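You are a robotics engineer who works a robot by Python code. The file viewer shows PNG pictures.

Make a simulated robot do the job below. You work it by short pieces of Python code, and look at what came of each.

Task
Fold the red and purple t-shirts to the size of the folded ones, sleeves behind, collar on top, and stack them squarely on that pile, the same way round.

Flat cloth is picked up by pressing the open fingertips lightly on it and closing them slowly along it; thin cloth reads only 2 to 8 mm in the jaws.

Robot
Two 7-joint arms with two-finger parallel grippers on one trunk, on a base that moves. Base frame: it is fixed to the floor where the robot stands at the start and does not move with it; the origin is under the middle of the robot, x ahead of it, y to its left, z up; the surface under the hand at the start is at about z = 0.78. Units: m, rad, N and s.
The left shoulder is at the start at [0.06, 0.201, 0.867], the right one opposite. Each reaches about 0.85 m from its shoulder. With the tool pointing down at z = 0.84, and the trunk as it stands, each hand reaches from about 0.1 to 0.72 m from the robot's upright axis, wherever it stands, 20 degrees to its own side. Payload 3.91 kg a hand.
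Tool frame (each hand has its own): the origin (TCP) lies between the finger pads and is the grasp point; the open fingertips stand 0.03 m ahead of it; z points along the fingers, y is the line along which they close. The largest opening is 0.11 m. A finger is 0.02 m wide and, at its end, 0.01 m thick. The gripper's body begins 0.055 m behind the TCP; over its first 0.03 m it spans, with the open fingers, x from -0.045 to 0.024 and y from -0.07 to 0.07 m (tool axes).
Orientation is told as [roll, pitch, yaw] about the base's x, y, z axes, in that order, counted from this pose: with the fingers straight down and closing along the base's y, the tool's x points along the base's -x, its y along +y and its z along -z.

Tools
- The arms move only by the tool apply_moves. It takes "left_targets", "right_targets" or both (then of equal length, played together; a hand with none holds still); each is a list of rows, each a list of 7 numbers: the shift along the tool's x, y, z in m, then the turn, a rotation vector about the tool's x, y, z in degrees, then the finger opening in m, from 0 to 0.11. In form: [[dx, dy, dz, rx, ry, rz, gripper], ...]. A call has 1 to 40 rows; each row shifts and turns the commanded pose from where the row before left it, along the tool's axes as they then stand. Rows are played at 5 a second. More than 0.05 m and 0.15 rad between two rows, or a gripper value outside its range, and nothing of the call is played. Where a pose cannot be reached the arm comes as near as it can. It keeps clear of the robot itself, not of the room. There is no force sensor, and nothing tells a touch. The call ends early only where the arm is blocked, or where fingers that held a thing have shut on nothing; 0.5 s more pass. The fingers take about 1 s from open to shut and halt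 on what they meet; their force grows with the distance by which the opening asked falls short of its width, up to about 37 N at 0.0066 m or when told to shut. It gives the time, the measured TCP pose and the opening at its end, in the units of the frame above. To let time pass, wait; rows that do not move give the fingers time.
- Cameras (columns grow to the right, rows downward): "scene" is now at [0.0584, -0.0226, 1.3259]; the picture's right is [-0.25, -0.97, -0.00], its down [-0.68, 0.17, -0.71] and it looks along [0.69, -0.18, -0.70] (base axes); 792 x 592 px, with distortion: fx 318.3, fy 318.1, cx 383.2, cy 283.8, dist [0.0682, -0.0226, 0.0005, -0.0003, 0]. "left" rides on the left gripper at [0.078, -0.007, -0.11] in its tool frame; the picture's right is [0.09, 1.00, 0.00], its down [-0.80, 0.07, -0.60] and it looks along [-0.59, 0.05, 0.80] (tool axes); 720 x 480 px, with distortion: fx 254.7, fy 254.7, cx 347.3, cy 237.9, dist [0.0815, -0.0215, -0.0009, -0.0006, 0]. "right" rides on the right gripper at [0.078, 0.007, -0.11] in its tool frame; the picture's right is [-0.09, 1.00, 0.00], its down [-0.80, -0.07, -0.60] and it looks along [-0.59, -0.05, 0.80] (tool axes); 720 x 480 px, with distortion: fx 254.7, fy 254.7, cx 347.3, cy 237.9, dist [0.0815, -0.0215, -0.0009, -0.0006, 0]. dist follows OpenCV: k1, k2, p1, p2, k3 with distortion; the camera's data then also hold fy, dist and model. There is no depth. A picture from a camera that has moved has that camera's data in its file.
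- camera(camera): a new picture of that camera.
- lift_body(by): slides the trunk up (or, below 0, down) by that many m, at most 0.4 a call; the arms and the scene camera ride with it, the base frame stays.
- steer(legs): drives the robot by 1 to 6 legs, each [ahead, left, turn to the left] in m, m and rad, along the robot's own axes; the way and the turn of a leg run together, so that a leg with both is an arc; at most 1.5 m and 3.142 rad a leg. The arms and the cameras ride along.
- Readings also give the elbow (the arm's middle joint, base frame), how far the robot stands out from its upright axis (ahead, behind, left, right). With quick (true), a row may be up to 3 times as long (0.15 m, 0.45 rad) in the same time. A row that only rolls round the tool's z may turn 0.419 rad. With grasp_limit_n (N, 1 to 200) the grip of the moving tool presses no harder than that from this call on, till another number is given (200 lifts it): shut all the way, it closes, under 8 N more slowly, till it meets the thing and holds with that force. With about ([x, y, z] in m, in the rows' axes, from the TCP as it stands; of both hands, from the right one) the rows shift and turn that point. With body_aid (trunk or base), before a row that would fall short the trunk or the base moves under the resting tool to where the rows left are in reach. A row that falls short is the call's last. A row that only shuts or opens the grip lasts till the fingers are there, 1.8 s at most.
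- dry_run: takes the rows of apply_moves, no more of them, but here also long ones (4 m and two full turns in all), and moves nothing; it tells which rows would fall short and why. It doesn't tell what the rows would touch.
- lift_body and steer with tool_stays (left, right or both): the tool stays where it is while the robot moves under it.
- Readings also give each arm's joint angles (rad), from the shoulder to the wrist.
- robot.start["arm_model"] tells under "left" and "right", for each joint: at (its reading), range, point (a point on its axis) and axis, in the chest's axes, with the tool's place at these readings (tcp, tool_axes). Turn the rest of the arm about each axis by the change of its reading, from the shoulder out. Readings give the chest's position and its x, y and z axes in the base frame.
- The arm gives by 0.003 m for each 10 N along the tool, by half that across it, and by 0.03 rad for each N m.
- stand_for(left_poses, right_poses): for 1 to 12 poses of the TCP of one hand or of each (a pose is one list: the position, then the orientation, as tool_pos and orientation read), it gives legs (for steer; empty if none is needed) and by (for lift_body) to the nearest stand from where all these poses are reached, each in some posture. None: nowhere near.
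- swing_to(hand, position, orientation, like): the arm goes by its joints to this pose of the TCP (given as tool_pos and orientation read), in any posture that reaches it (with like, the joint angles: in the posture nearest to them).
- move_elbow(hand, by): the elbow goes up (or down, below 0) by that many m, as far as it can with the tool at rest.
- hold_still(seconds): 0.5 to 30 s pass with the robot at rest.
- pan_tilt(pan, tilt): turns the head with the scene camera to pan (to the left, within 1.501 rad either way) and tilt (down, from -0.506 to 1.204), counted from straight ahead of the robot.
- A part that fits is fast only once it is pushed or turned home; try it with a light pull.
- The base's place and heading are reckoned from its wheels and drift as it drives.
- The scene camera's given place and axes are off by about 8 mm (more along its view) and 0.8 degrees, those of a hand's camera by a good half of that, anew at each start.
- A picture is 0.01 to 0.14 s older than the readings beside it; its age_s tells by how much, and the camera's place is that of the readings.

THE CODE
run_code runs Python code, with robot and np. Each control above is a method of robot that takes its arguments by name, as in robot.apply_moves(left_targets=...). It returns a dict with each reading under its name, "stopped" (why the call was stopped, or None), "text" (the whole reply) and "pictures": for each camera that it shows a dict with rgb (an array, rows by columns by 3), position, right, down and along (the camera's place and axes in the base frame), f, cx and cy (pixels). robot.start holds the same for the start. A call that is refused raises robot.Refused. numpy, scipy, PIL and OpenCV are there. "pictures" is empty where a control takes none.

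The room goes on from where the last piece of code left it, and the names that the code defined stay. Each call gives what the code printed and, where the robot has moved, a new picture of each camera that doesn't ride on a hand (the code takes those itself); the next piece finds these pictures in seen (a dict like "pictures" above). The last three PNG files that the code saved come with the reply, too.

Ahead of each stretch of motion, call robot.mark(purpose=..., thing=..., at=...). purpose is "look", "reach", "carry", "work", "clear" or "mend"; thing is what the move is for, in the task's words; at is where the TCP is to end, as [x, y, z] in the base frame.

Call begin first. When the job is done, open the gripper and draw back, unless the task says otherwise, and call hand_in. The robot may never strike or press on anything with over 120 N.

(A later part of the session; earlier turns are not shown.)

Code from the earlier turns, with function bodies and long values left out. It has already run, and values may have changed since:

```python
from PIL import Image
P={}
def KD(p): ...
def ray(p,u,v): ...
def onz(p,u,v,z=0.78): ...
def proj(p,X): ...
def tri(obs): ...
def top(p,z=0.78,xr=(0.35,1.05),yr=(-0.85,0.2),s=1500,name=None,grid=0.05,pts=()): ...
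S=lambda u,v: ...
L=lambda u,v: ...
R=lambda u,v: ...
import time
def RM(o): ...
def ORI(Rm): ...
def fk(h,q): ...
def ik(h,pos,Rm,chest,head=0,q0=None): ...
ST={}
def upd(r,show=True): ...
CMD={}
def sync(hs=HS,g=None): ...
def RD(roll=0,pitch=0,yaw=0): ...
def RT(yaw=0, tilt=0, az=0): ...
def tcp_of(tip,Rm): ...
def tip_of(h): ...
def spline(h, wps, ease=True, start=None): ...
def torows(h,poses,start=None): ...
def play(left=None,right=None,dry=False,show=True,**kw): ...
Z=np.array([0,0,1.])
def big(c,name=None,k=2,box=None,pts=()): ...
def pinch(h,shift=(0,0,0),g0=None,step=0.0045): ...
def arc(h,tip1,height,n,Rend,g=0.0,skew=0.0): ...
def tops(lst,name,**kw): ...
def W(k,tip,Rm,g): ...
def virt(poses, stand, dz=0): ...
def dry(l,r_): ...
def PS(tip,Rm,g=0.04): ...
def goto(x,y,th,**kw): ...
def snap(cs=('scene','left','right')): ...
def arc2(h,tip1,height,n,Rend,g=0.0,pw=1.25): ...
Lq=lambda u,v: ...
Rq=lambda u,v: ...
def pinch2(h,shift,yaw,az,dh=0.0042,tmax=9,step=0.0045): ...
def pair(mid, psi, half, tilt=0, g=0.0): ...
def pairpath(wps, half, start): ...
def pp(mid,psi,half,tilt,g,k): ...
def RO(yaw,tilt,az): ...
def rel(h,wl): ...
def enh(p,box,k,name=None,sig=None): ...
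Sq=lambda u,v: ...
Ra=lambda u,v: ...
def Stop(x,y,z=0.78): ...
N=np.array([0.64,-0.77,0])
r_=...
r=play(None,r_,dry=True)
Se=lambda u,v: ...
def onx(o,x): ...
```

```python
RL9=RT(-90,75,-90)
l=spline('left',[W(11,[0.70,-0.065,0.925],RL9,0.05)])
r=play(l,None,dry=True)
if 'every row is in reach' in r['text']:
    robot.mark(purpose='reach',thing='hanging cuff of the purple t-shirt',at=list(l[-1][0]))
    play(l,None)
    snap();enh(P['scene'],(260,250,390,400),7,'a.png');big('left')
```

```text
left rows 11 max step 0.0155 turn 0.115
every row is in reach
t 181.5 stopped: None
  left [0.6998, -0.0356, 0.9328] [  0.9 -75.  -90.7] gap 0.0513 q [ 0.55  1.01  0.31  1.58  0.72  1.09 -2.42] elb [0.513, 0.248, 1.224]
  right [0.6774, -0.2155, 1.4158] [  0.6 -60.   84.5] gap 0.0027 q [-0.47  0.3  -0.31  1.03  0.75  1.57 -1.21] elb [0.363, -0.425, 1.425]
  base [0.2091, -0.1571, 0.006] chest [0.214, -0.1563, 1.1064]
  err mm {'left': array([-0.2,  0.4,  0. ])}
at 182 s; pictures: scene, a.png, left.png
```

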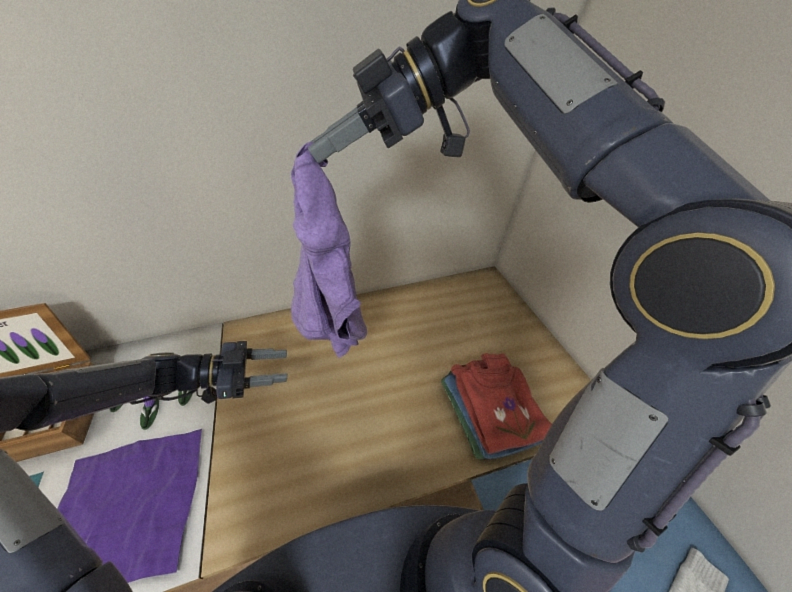

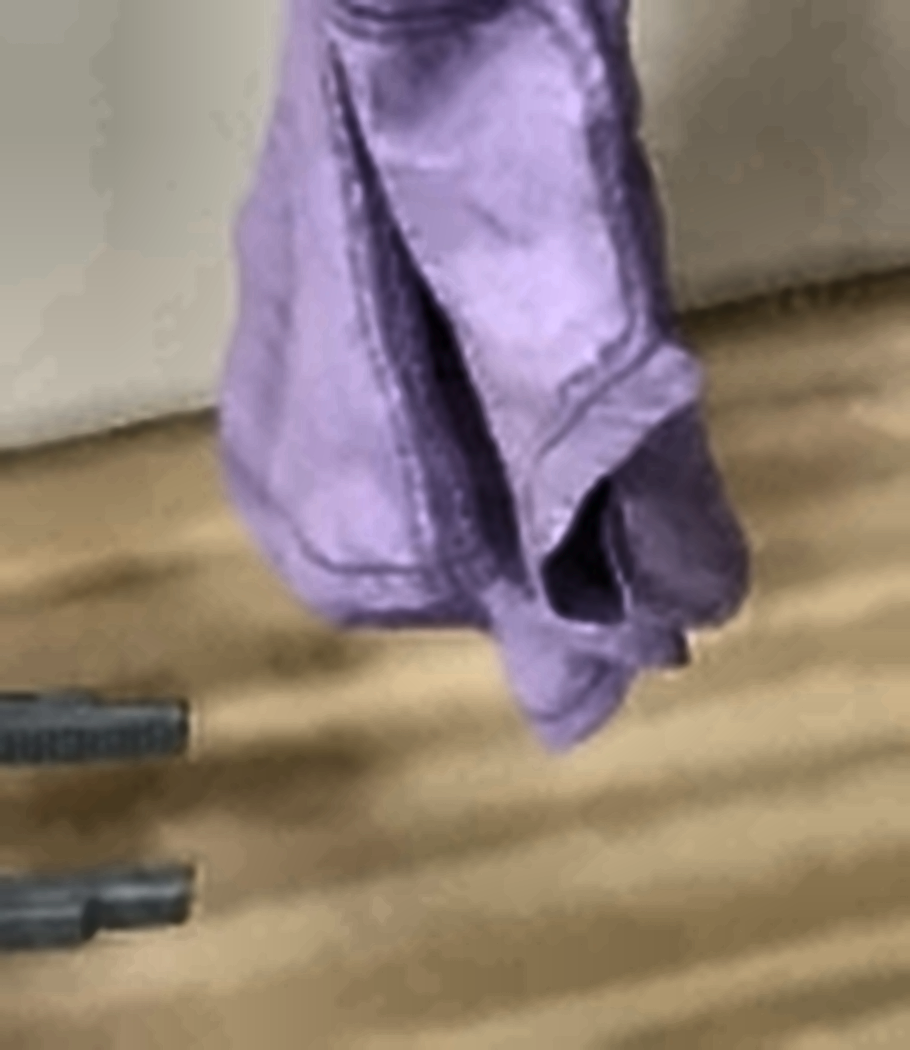

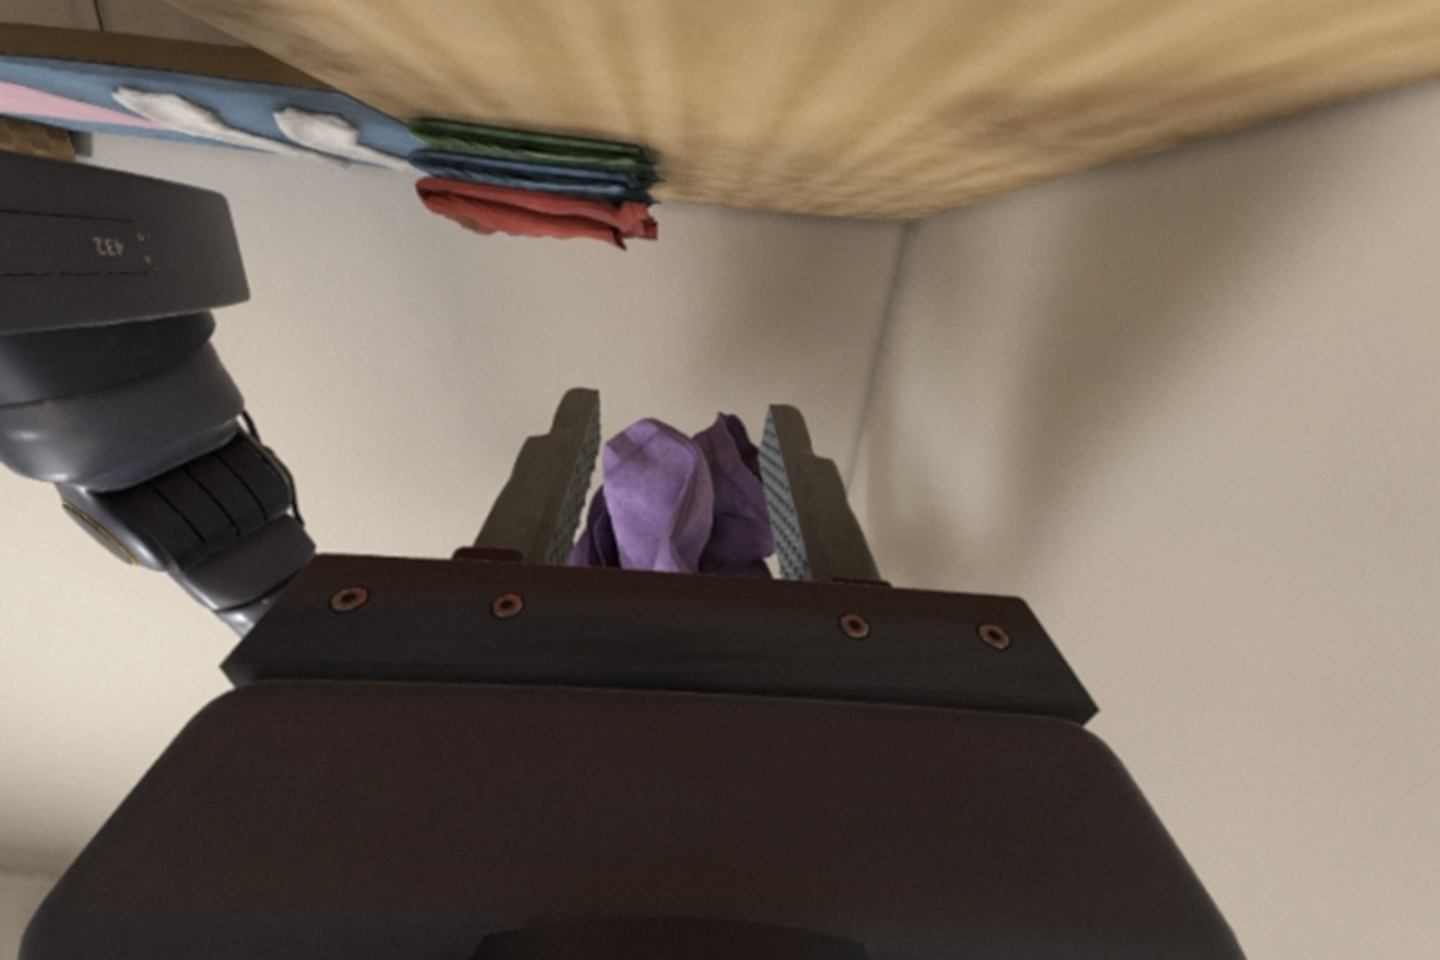

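```python
P10=dict(P)
Se=lambda u,v:(P['scene'],260+(u+.5)/7-.5,250+(v+.5)/7-.5)
print('low',tri([Lq(650,420),Se(555,752)]),tri([Lq(722,415),Se(555,752)]))
for uv in ((688,660),(720,625),(750,570),(620,600)): print(uv,tri([Lq(722,415),Se(*uv)]),tri([Lq(650,420),Se(*uv)]))
rs=[robot.camera(camera='left')['pictures']['left']['rgb'].astype(float) for _ in range(6)]
q=dict(P['left']);q['rgb']=np.mean(rs,0).astype(np.uint8)
enh(q,(275,195,400,295),10).rotate(180).save('a.png')
rs=[robot.camera(camera='scene')['pictures']['scene']['rgb'].astype(float) for _ in range(8)]
a=np.mean(rs,0)[130:370,275:385];a=np.clip((a-40)*1.6,0,255).astype(np.uint8)
Image.fromarray(a).resize((660,1440),Image.BICUBIC).save('b.png')
```

```text
low (array([ 0.6825, -0.1765,  0.9524]), [0.0057, 0.0057]) (array([ 0.7085, -0.1728,  0.9375]), [0.0197, 0.0197])
(688, 660) (array([ 0.7178, -0.2216,  0.9521]), [0.0151, 0.0151]) (array([ 0.6866, -0.2232,  0.969 ]), [0.0012, 0.0012])
(720, 625) (array([ 0.7218, -0.2347,  0.9571]), [0.012, 0.012]) (array([ 0.6891, -0.2355,  0.9745]), [0.0048, 0.0048])
(750, 570) (array([ 0.7286, -0.2492,  0.9644]), [0.0058, 0.0058]) (array([ 0.6939, -0.2487,  0.9822]), [0.0115, 0.0115])
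(620, 600) (array([ 0.7275, -0.2062,  0.9565]), [0.0014, 0.0014]) (array([ 0.697 , -0.2071,  0.9725]), [0.0137, 0.0137])
at 182 s; pictures: a.png, b.png
```

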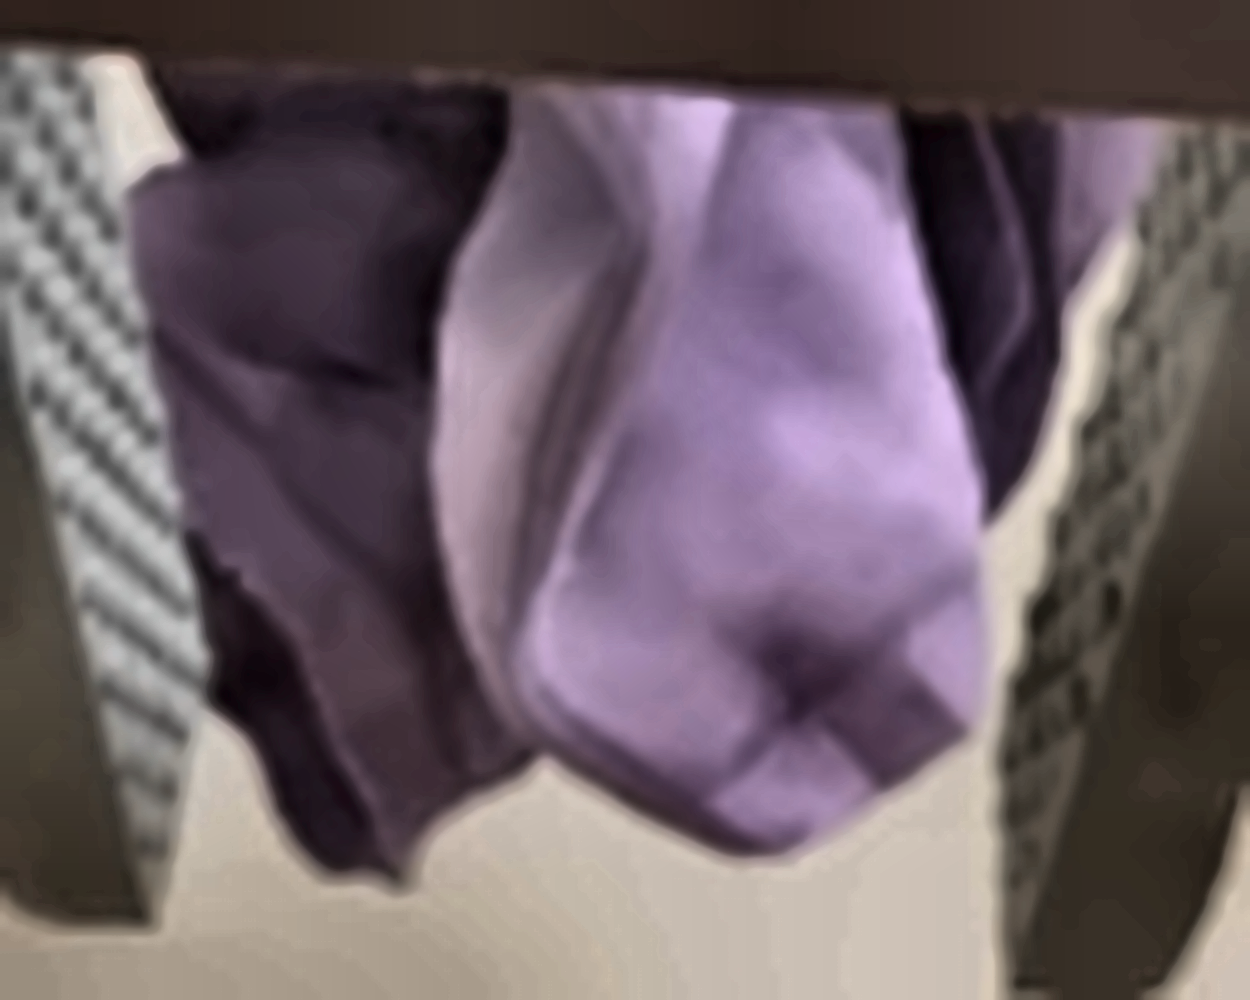

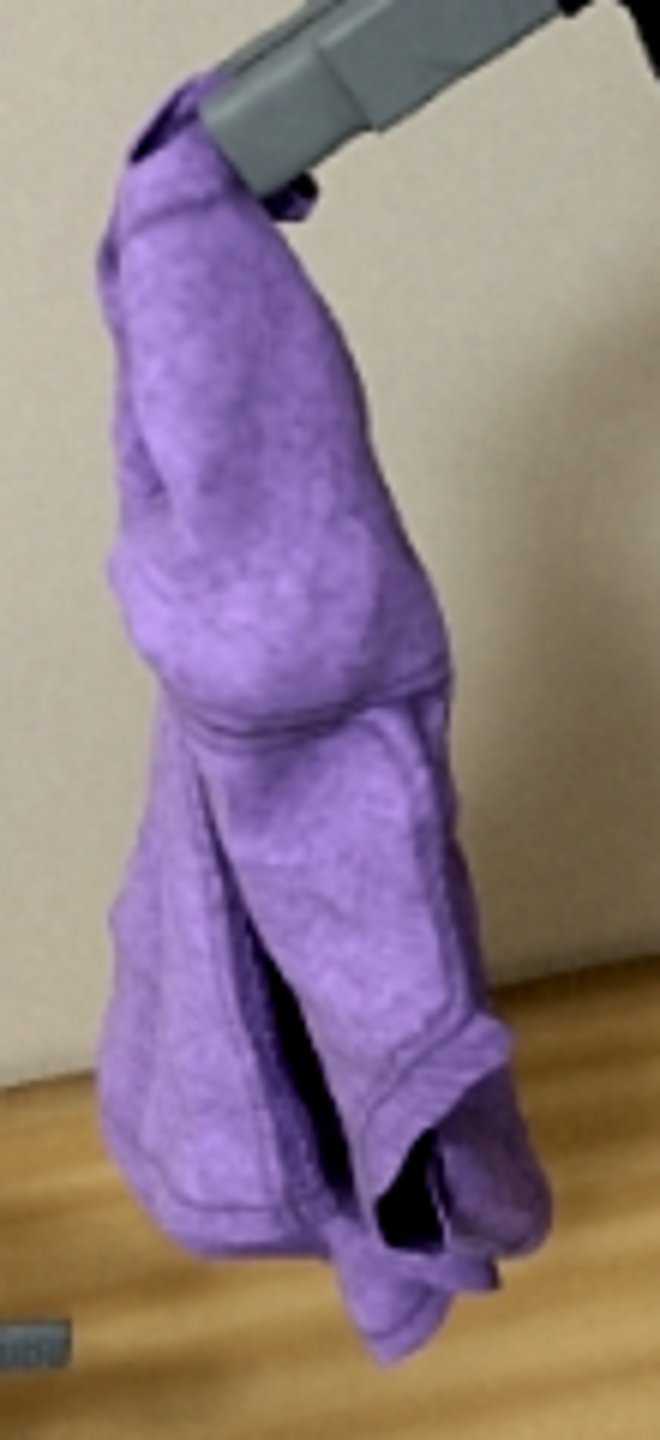

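```python
l=spline('left',[W(5,[0.745,-0.085,0.985],RT(-100,80,-100),0.05)])
play(l,None)
def avg(c,n=5):
    snap([c]);rs=[P[c]['rgb'].astype(float)]+[robot.camera(camera=c)['pictures'][c]['rgb'].astype(float) for _ in range(n-1)]
    P[c]['rgb']=np.mean(rs,0).astype(np.uint8)
avg('left');avg('scene')
a=(np.clip(P['left']['rgb'][130:300,250:440]/200.,0,1)**0.7*255).astype(np.uint8)
Image.fromarray(a).resize((1330,1190),Image.BICUBIC).rotate(180).save('a.png');big('left')
```

```text
t 183.0 stopped: None
  left [0.75, -0.056, 0.9902] [   0.8  -80.1 -100.8] gap 0.0513 q [ 0.41  1.09  0.35  1.25  0.65  1.38 -2.2 ] elb [0.543, 0.214, 1.214]
  right [0.6774, -0.2158, 1.4158] [  0.6 -60.   84.5] gap 0.0027 q [-0.47  0.3  -0.31  1.03  0.75  1.56 -1.21] elb [0.363, -0.425, 1.425]
  base [0.2091, -0.1571, 0.006] chest [0.2141, -0.1565, 1.1064]
  err mm {'left': array([-0.1, -0.1, -0. ])}
at 183 s; pictures: scene, a.png, left.png
```

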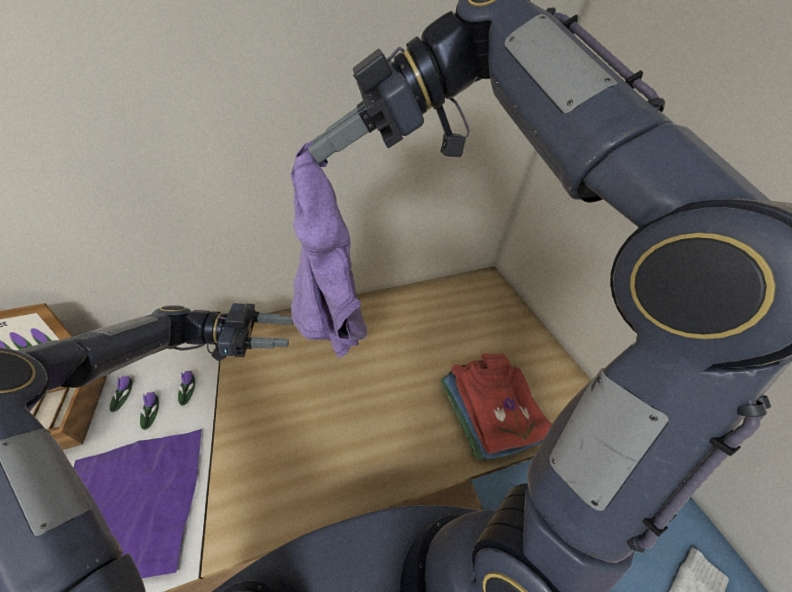

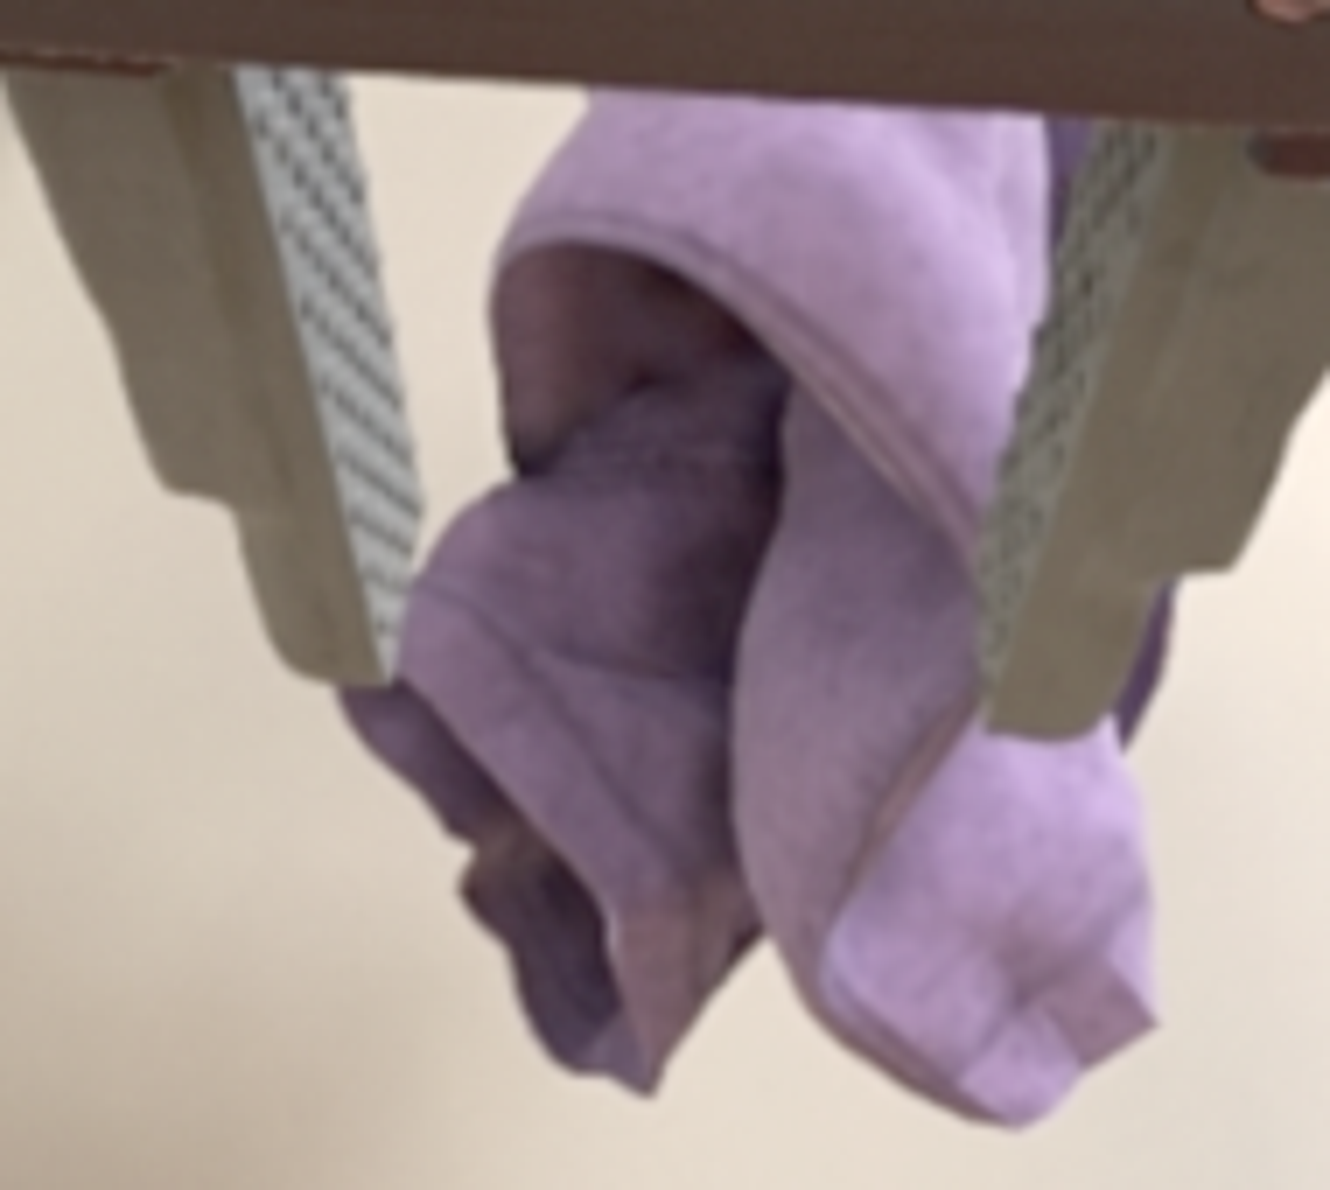

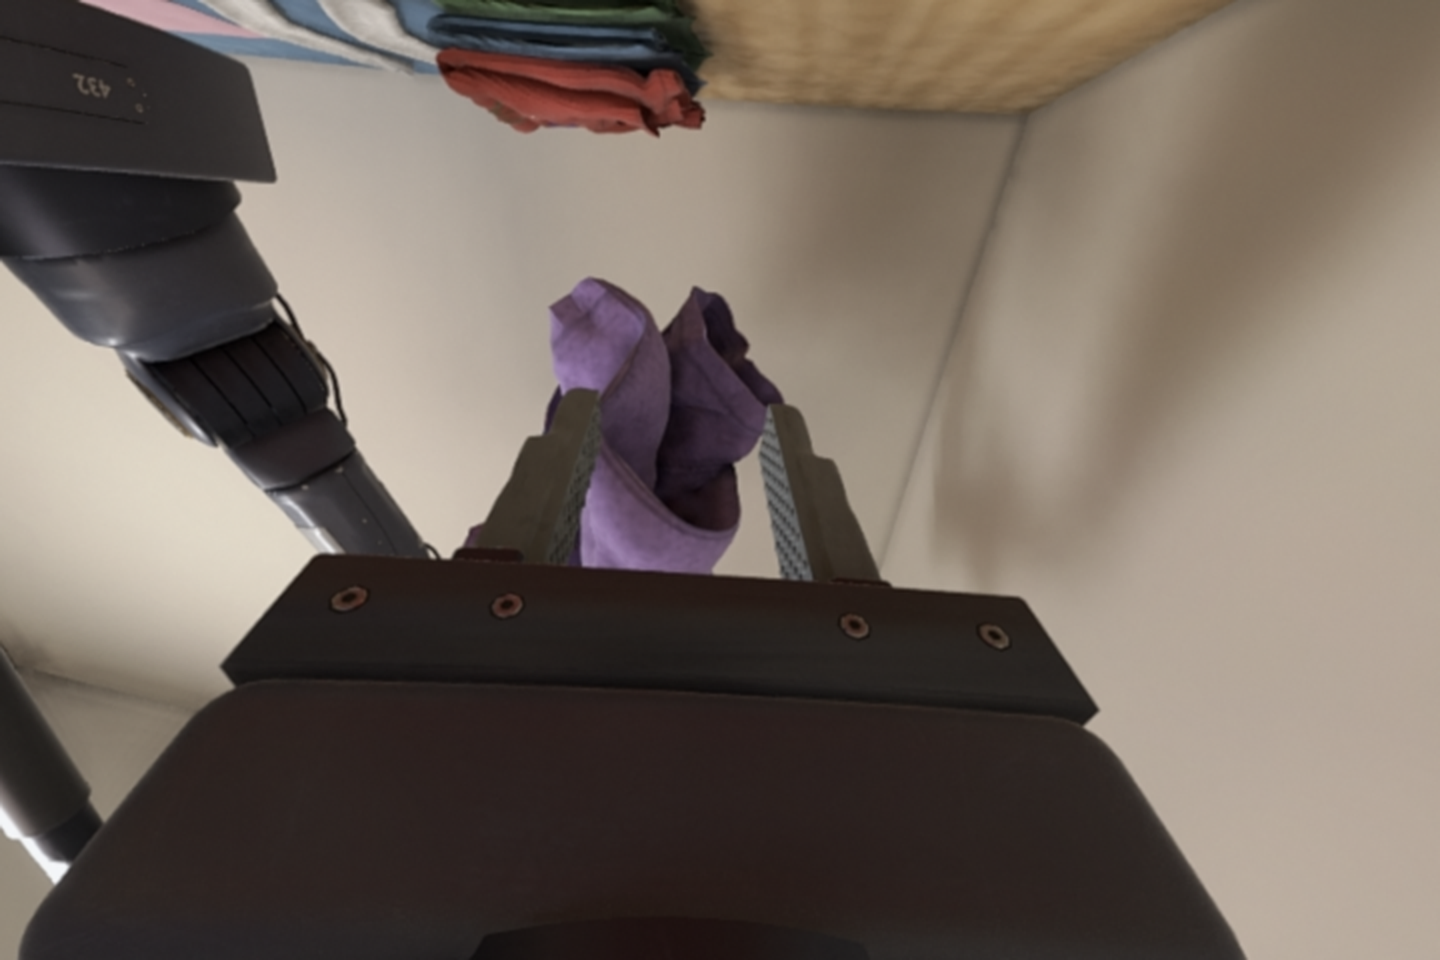

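```python
A1=lambda u,v:(P10['left'],275+(1250-u-.5+.5)/10-.5,195+(1000-v-.5+.5)/10-.5)
A2=lambda u,v:(P['left'],250+(1330-u)/7-.5,130+(1190-v)/7-.5)
for n,a,b in (('cuff tip',(402,886),(652,1095)),('cuff far lip',(320,872),(565,1070)),('cuff upper near',(190,535),(402,678)),('hem tip',(760,858),(1020,1127)),('hem corner2',(968,740),(1158,1025)),('bend',(520,690),(825,975)),('crease',(240,365),(550,655))):
    X_,e=tri([A1(*a),A2(*b)]);print(n,X_,e,(proj(P['scene'],X_)[0]-[260,250]+.5)*7)
```

```text
cuff tip [ 0.7273 -0.2163  0.9592] [0.001, 0.001] [648.4377 586.4707]
cuff far lip [ 0.7393 -0.2279  0.9628] [0.0007, 0.0007] [675.4495 545.3292]
cuff upper near [ 0.7758 -0.2983  1.039 ] [0.0046, 0.0046] [851.6639 277.0742]
hem tip [ 0.6852 -0.1768  0.956 ] [0.0014, 0.0014] [548.8125 721.9115]
hem corner2 [ 0.6629 -0.1831  0.9723] [0.0007, 0.0007] [574.4361 747.9692]
bend [ 0.7123 -0.1727  0.9712] [0.001, 0.001] [519.9656 627.5242]
crease [ 0.7514 -0.1907  1.0158] [0.0004, 0.0004] [545.2531 436.9323]
at 183 s; pictures: none, as the robot has not moved
```

```python
RL10=RT(-115,80,-115);D=RL10[:,2]
tg=np.array([0.727,-0.231,0.973])
l=spline('left',[W(5,tg-D*0.075,RL10,0.046),W(11,tg,RL10,0.046)])
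r=play(l,None,dry=True)
if 'every row is in reach' in r['text']:
    robot.mark(purpose='reach',thing='hanging cuff of the purple t-shirt',at=list(l[-1][0]))
    play(l,None)
    avg('left',3);snap(['scene'])
    a=(np.clip(P['left']['rgb'][130:300,250:440]/200.,0,1)**0.7*255).astype(np.uint8)
    Image.fromarray(a).resize((1140,1020),Image.BICUBIC).rotate(180).save('a.png');big('scene',k=7,box=(260,260,390,390))
```

```text
left rows 11 max step 0.0197 turn 0.052
every row is in reach
t 186.2 stopped: None
  left [0.7397, -0.2037, 0.9779] [  -1.1  -80.1 -113.8] gap 0.0452 q [ 0.11  1.3   0.36  1.04  0.61  1.4  -2.11] elb [0.593, 0.113, 1.179]
  right [0.6774, -0.2164, 1.4157] [  0.6 -60.   84.4] gap 0.0027 q [-0.47  0.3  -0.31  1.03  0.75  1.56 -1.21] elb [0.363, -0.425, 1.426]
  base [0.2091, -0.1571, 0.006] chest [0.2142, -0.1571, 1.1066]
  err mm {'left': array([ 0.2,  0.5, -0.3])}
at 187 s; pictures: scene, a.png, scene.png
```

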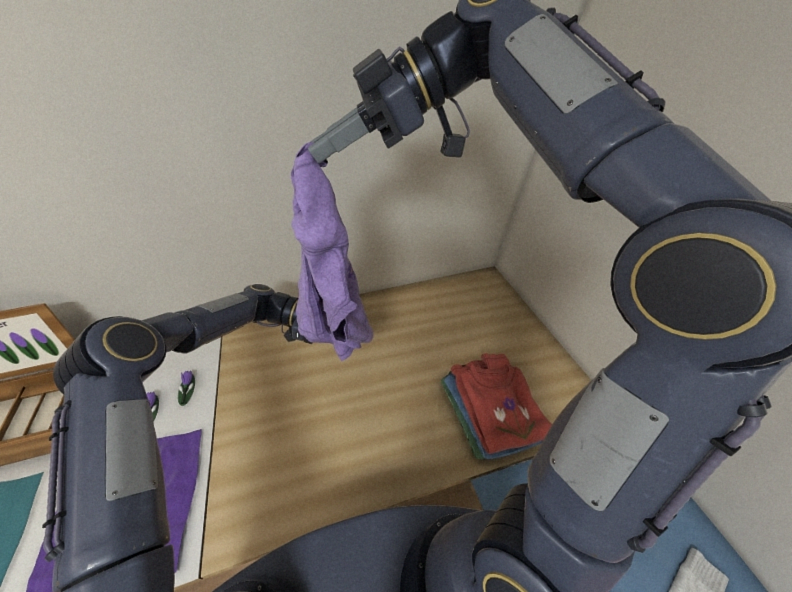

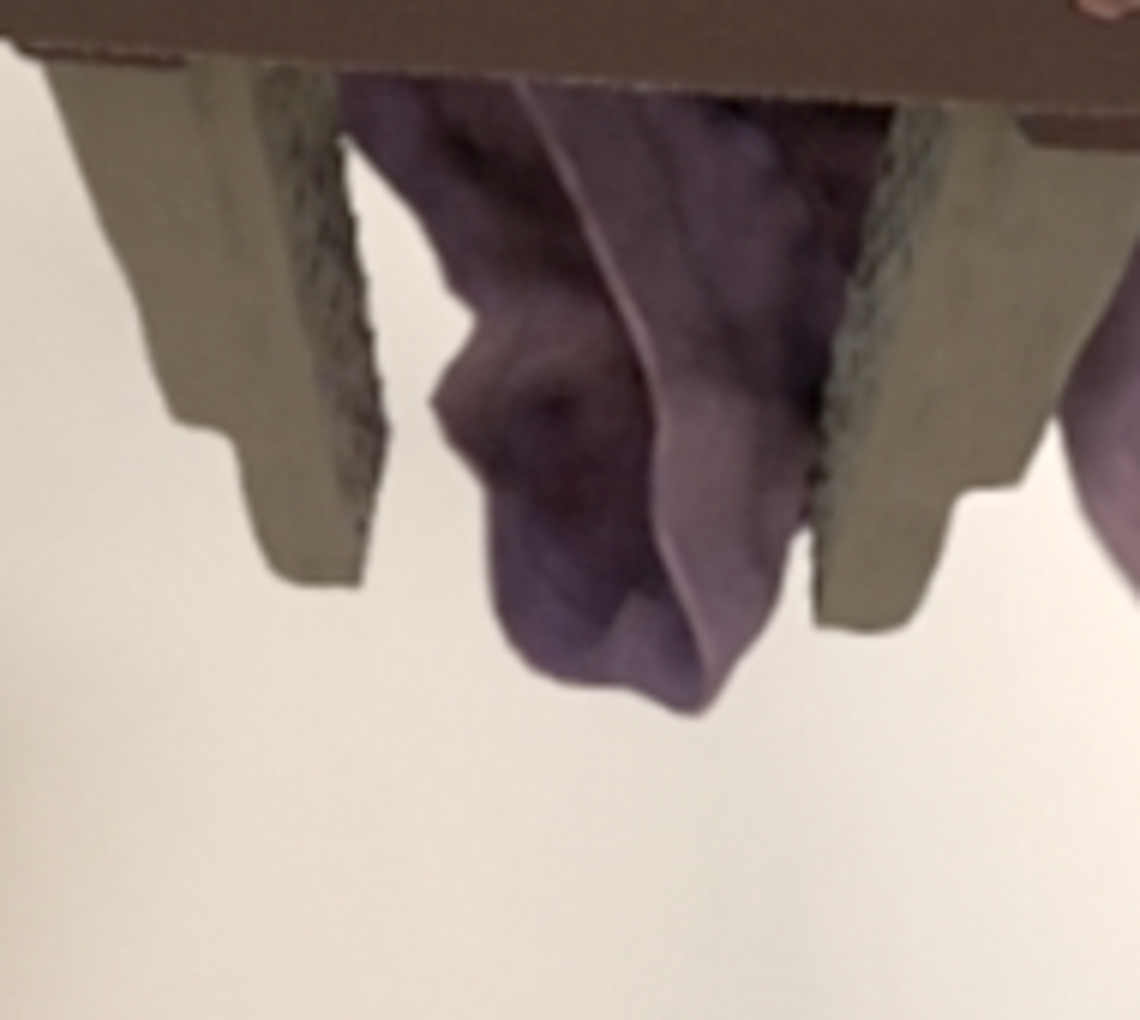

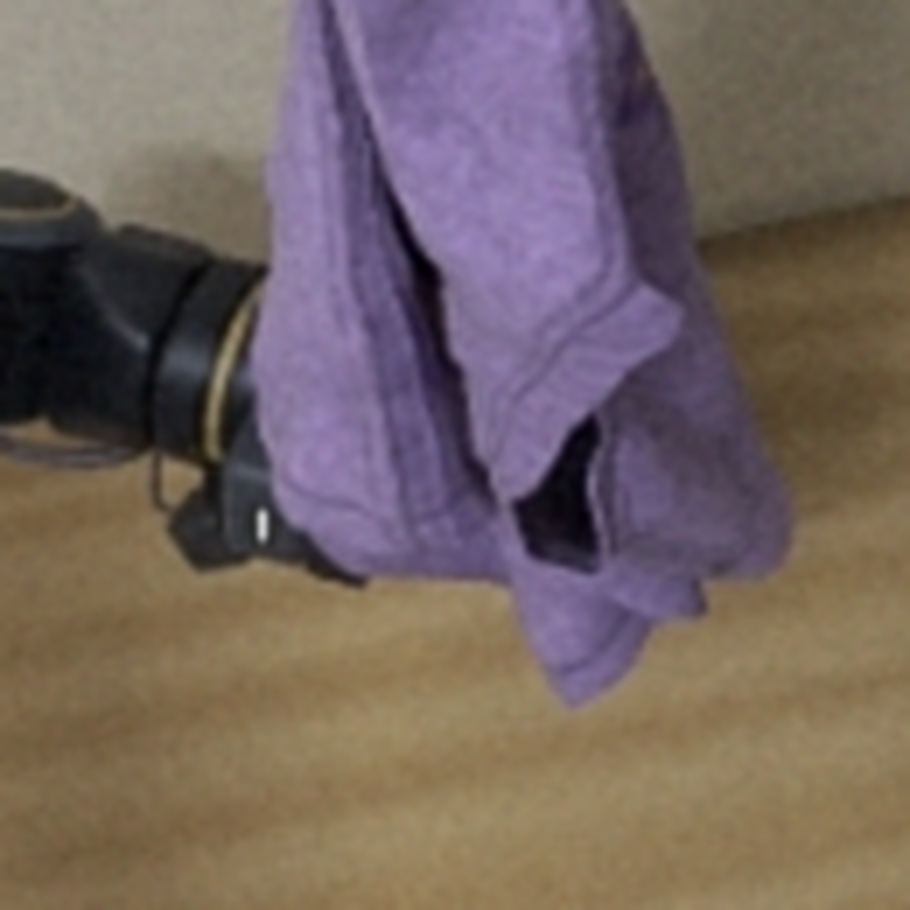

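```python
import inspect
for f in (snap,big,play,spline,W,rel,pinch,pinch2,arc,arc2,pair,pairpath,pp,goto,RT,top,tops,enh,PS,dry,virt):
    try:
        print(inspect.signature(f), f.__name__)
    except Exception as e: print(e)
snap(['left','right','scene'])
big('left','a.png',2)
big('scene','b.png',2)
print(tip_of('left'),tip_of('right'))
print({k:v for k,v in ST.items() if k not in('pictures','text')})
```

```text
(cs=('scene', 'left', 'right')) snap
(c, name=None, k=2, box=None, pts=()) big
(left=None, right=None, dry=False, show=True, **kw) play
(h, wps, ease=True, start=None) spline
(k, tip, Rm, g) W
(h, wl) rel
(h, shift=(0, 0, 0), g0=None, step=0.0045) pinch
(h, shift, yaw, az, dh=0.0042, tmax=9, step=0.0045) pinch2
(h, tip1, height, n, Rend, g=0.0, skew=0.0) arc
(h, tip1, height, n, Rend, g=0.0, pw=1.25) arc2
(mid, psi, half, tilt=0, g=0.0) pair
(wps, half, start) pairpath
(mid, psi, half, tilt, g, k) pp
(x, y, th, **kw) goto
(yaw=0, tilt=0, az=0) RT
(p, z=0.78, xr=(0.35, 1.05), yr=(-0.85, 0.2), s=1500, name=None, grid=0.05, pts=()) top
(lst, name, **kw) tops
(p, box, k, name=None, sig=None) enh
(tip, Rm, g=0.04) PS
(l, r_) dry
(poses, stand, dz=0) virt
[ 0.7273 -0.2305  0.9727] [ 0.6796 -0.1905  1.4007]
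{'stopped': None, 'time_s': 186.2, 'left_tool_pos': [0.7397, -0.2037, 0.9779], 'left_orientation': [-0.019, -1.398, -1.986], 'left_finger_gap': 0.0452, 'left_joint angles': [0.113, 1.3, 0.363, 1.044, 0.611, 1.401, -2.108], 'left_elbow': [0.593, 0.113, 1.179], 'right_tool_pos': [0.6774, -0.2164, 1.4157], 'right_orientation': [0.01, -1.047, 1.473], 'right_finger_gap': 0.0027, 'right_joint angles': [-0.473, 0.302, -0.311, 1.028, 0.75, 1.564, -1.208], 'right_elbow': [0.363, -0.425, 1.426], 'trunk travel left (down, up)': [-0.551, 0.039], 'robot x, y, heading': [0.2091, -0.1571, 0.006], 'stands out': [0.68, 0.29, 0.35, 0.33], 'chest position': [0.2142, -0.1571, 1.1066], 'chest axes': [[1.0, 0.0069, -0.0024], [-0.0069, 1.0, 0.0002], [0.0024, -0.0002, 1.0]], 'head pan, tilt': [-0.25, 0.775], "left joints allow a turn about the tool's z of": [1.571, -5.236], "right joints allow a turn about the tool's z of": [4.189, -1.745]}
at 187 s; pictures: a.png, b.png
```

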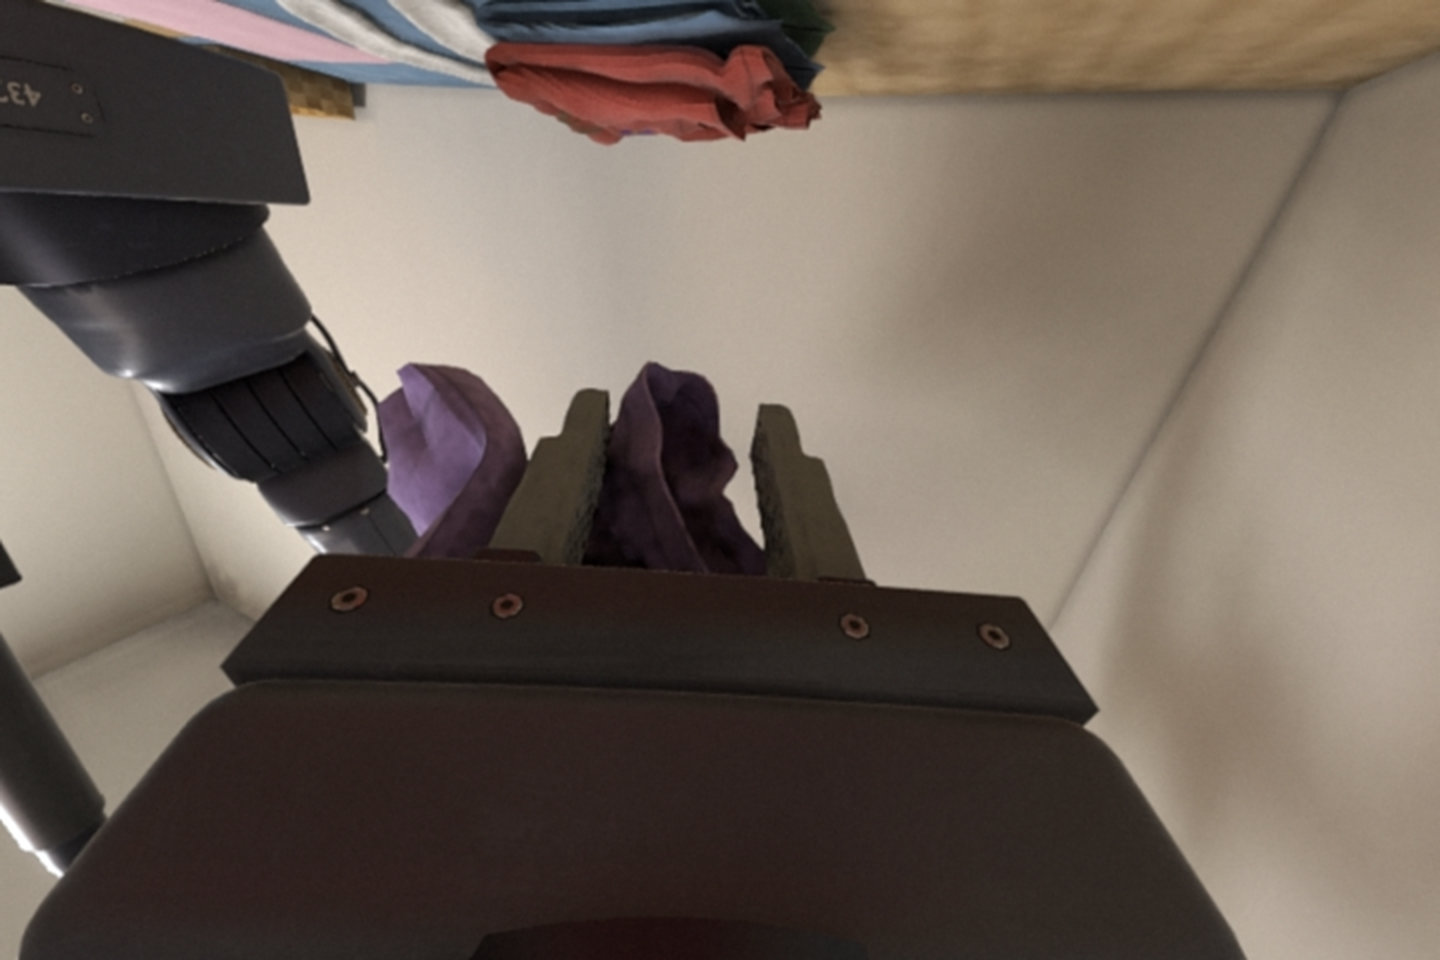

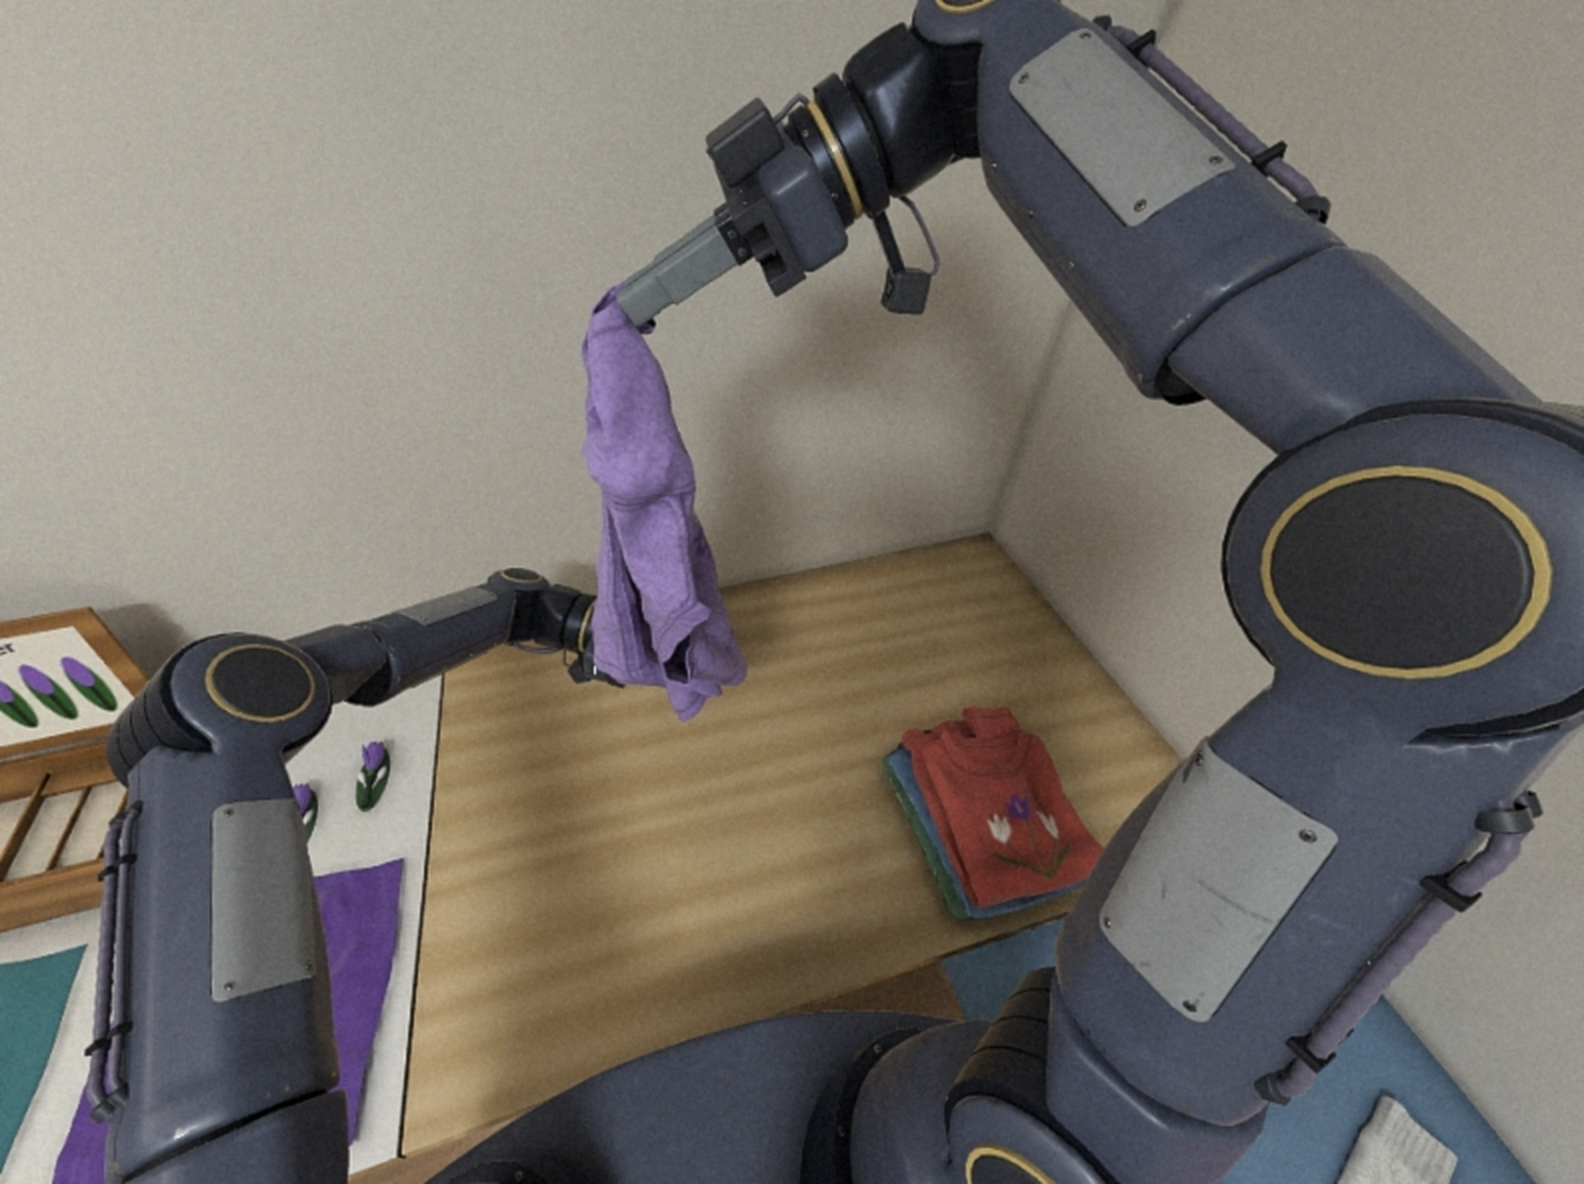

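```python
import time
t=tip_of('left'); Rm=CMD['left'][1]
t2=t+Rm[:,2]*0.005
robot.mark(purpose='reach',thing='purple t-shirt, second cuff',at=[float(v) for v in tcp_of(t2,Rm)] if 'tcp_of' in globals() else None)
l=spline('left',[W(2,t2,Rm,0.03),W(5,t2,Rm,0.0),W(7,t2,Rm,0.0)])
play(l,None)
snap(['left','right','scene'])
big('left','a.png',2); big('right','b.png',2)
print(ST['left_finger_gap'])
```

```text
t 194.1 stopped: None
  left [0.7384, -0.2075, 0.9771] [  -1.2  -80.2 -113.7] gap 0.0027 q [ 0.11  1.3   0.37  1.05  0.61  1.39 -2.11] elb [0.594, 0.112, 1.179]
  right [0.6774, -0.2165, 1.4158] [  0.6 -60.   84.4] gap 0.0027 q [-0.47  0.3  -0.31  1.03  0.75  1.56 -1.21] elb [0.363, -0.425, 1.426]
  base [0.2091, -0.1571, 0.006] chest [0.2142, -0.1571, 1.1066]
  err mm {'left': array([0.7, 0.7, 0. ])}
0.0027
at 194 s; pictures: scene, a.png, b.png
```

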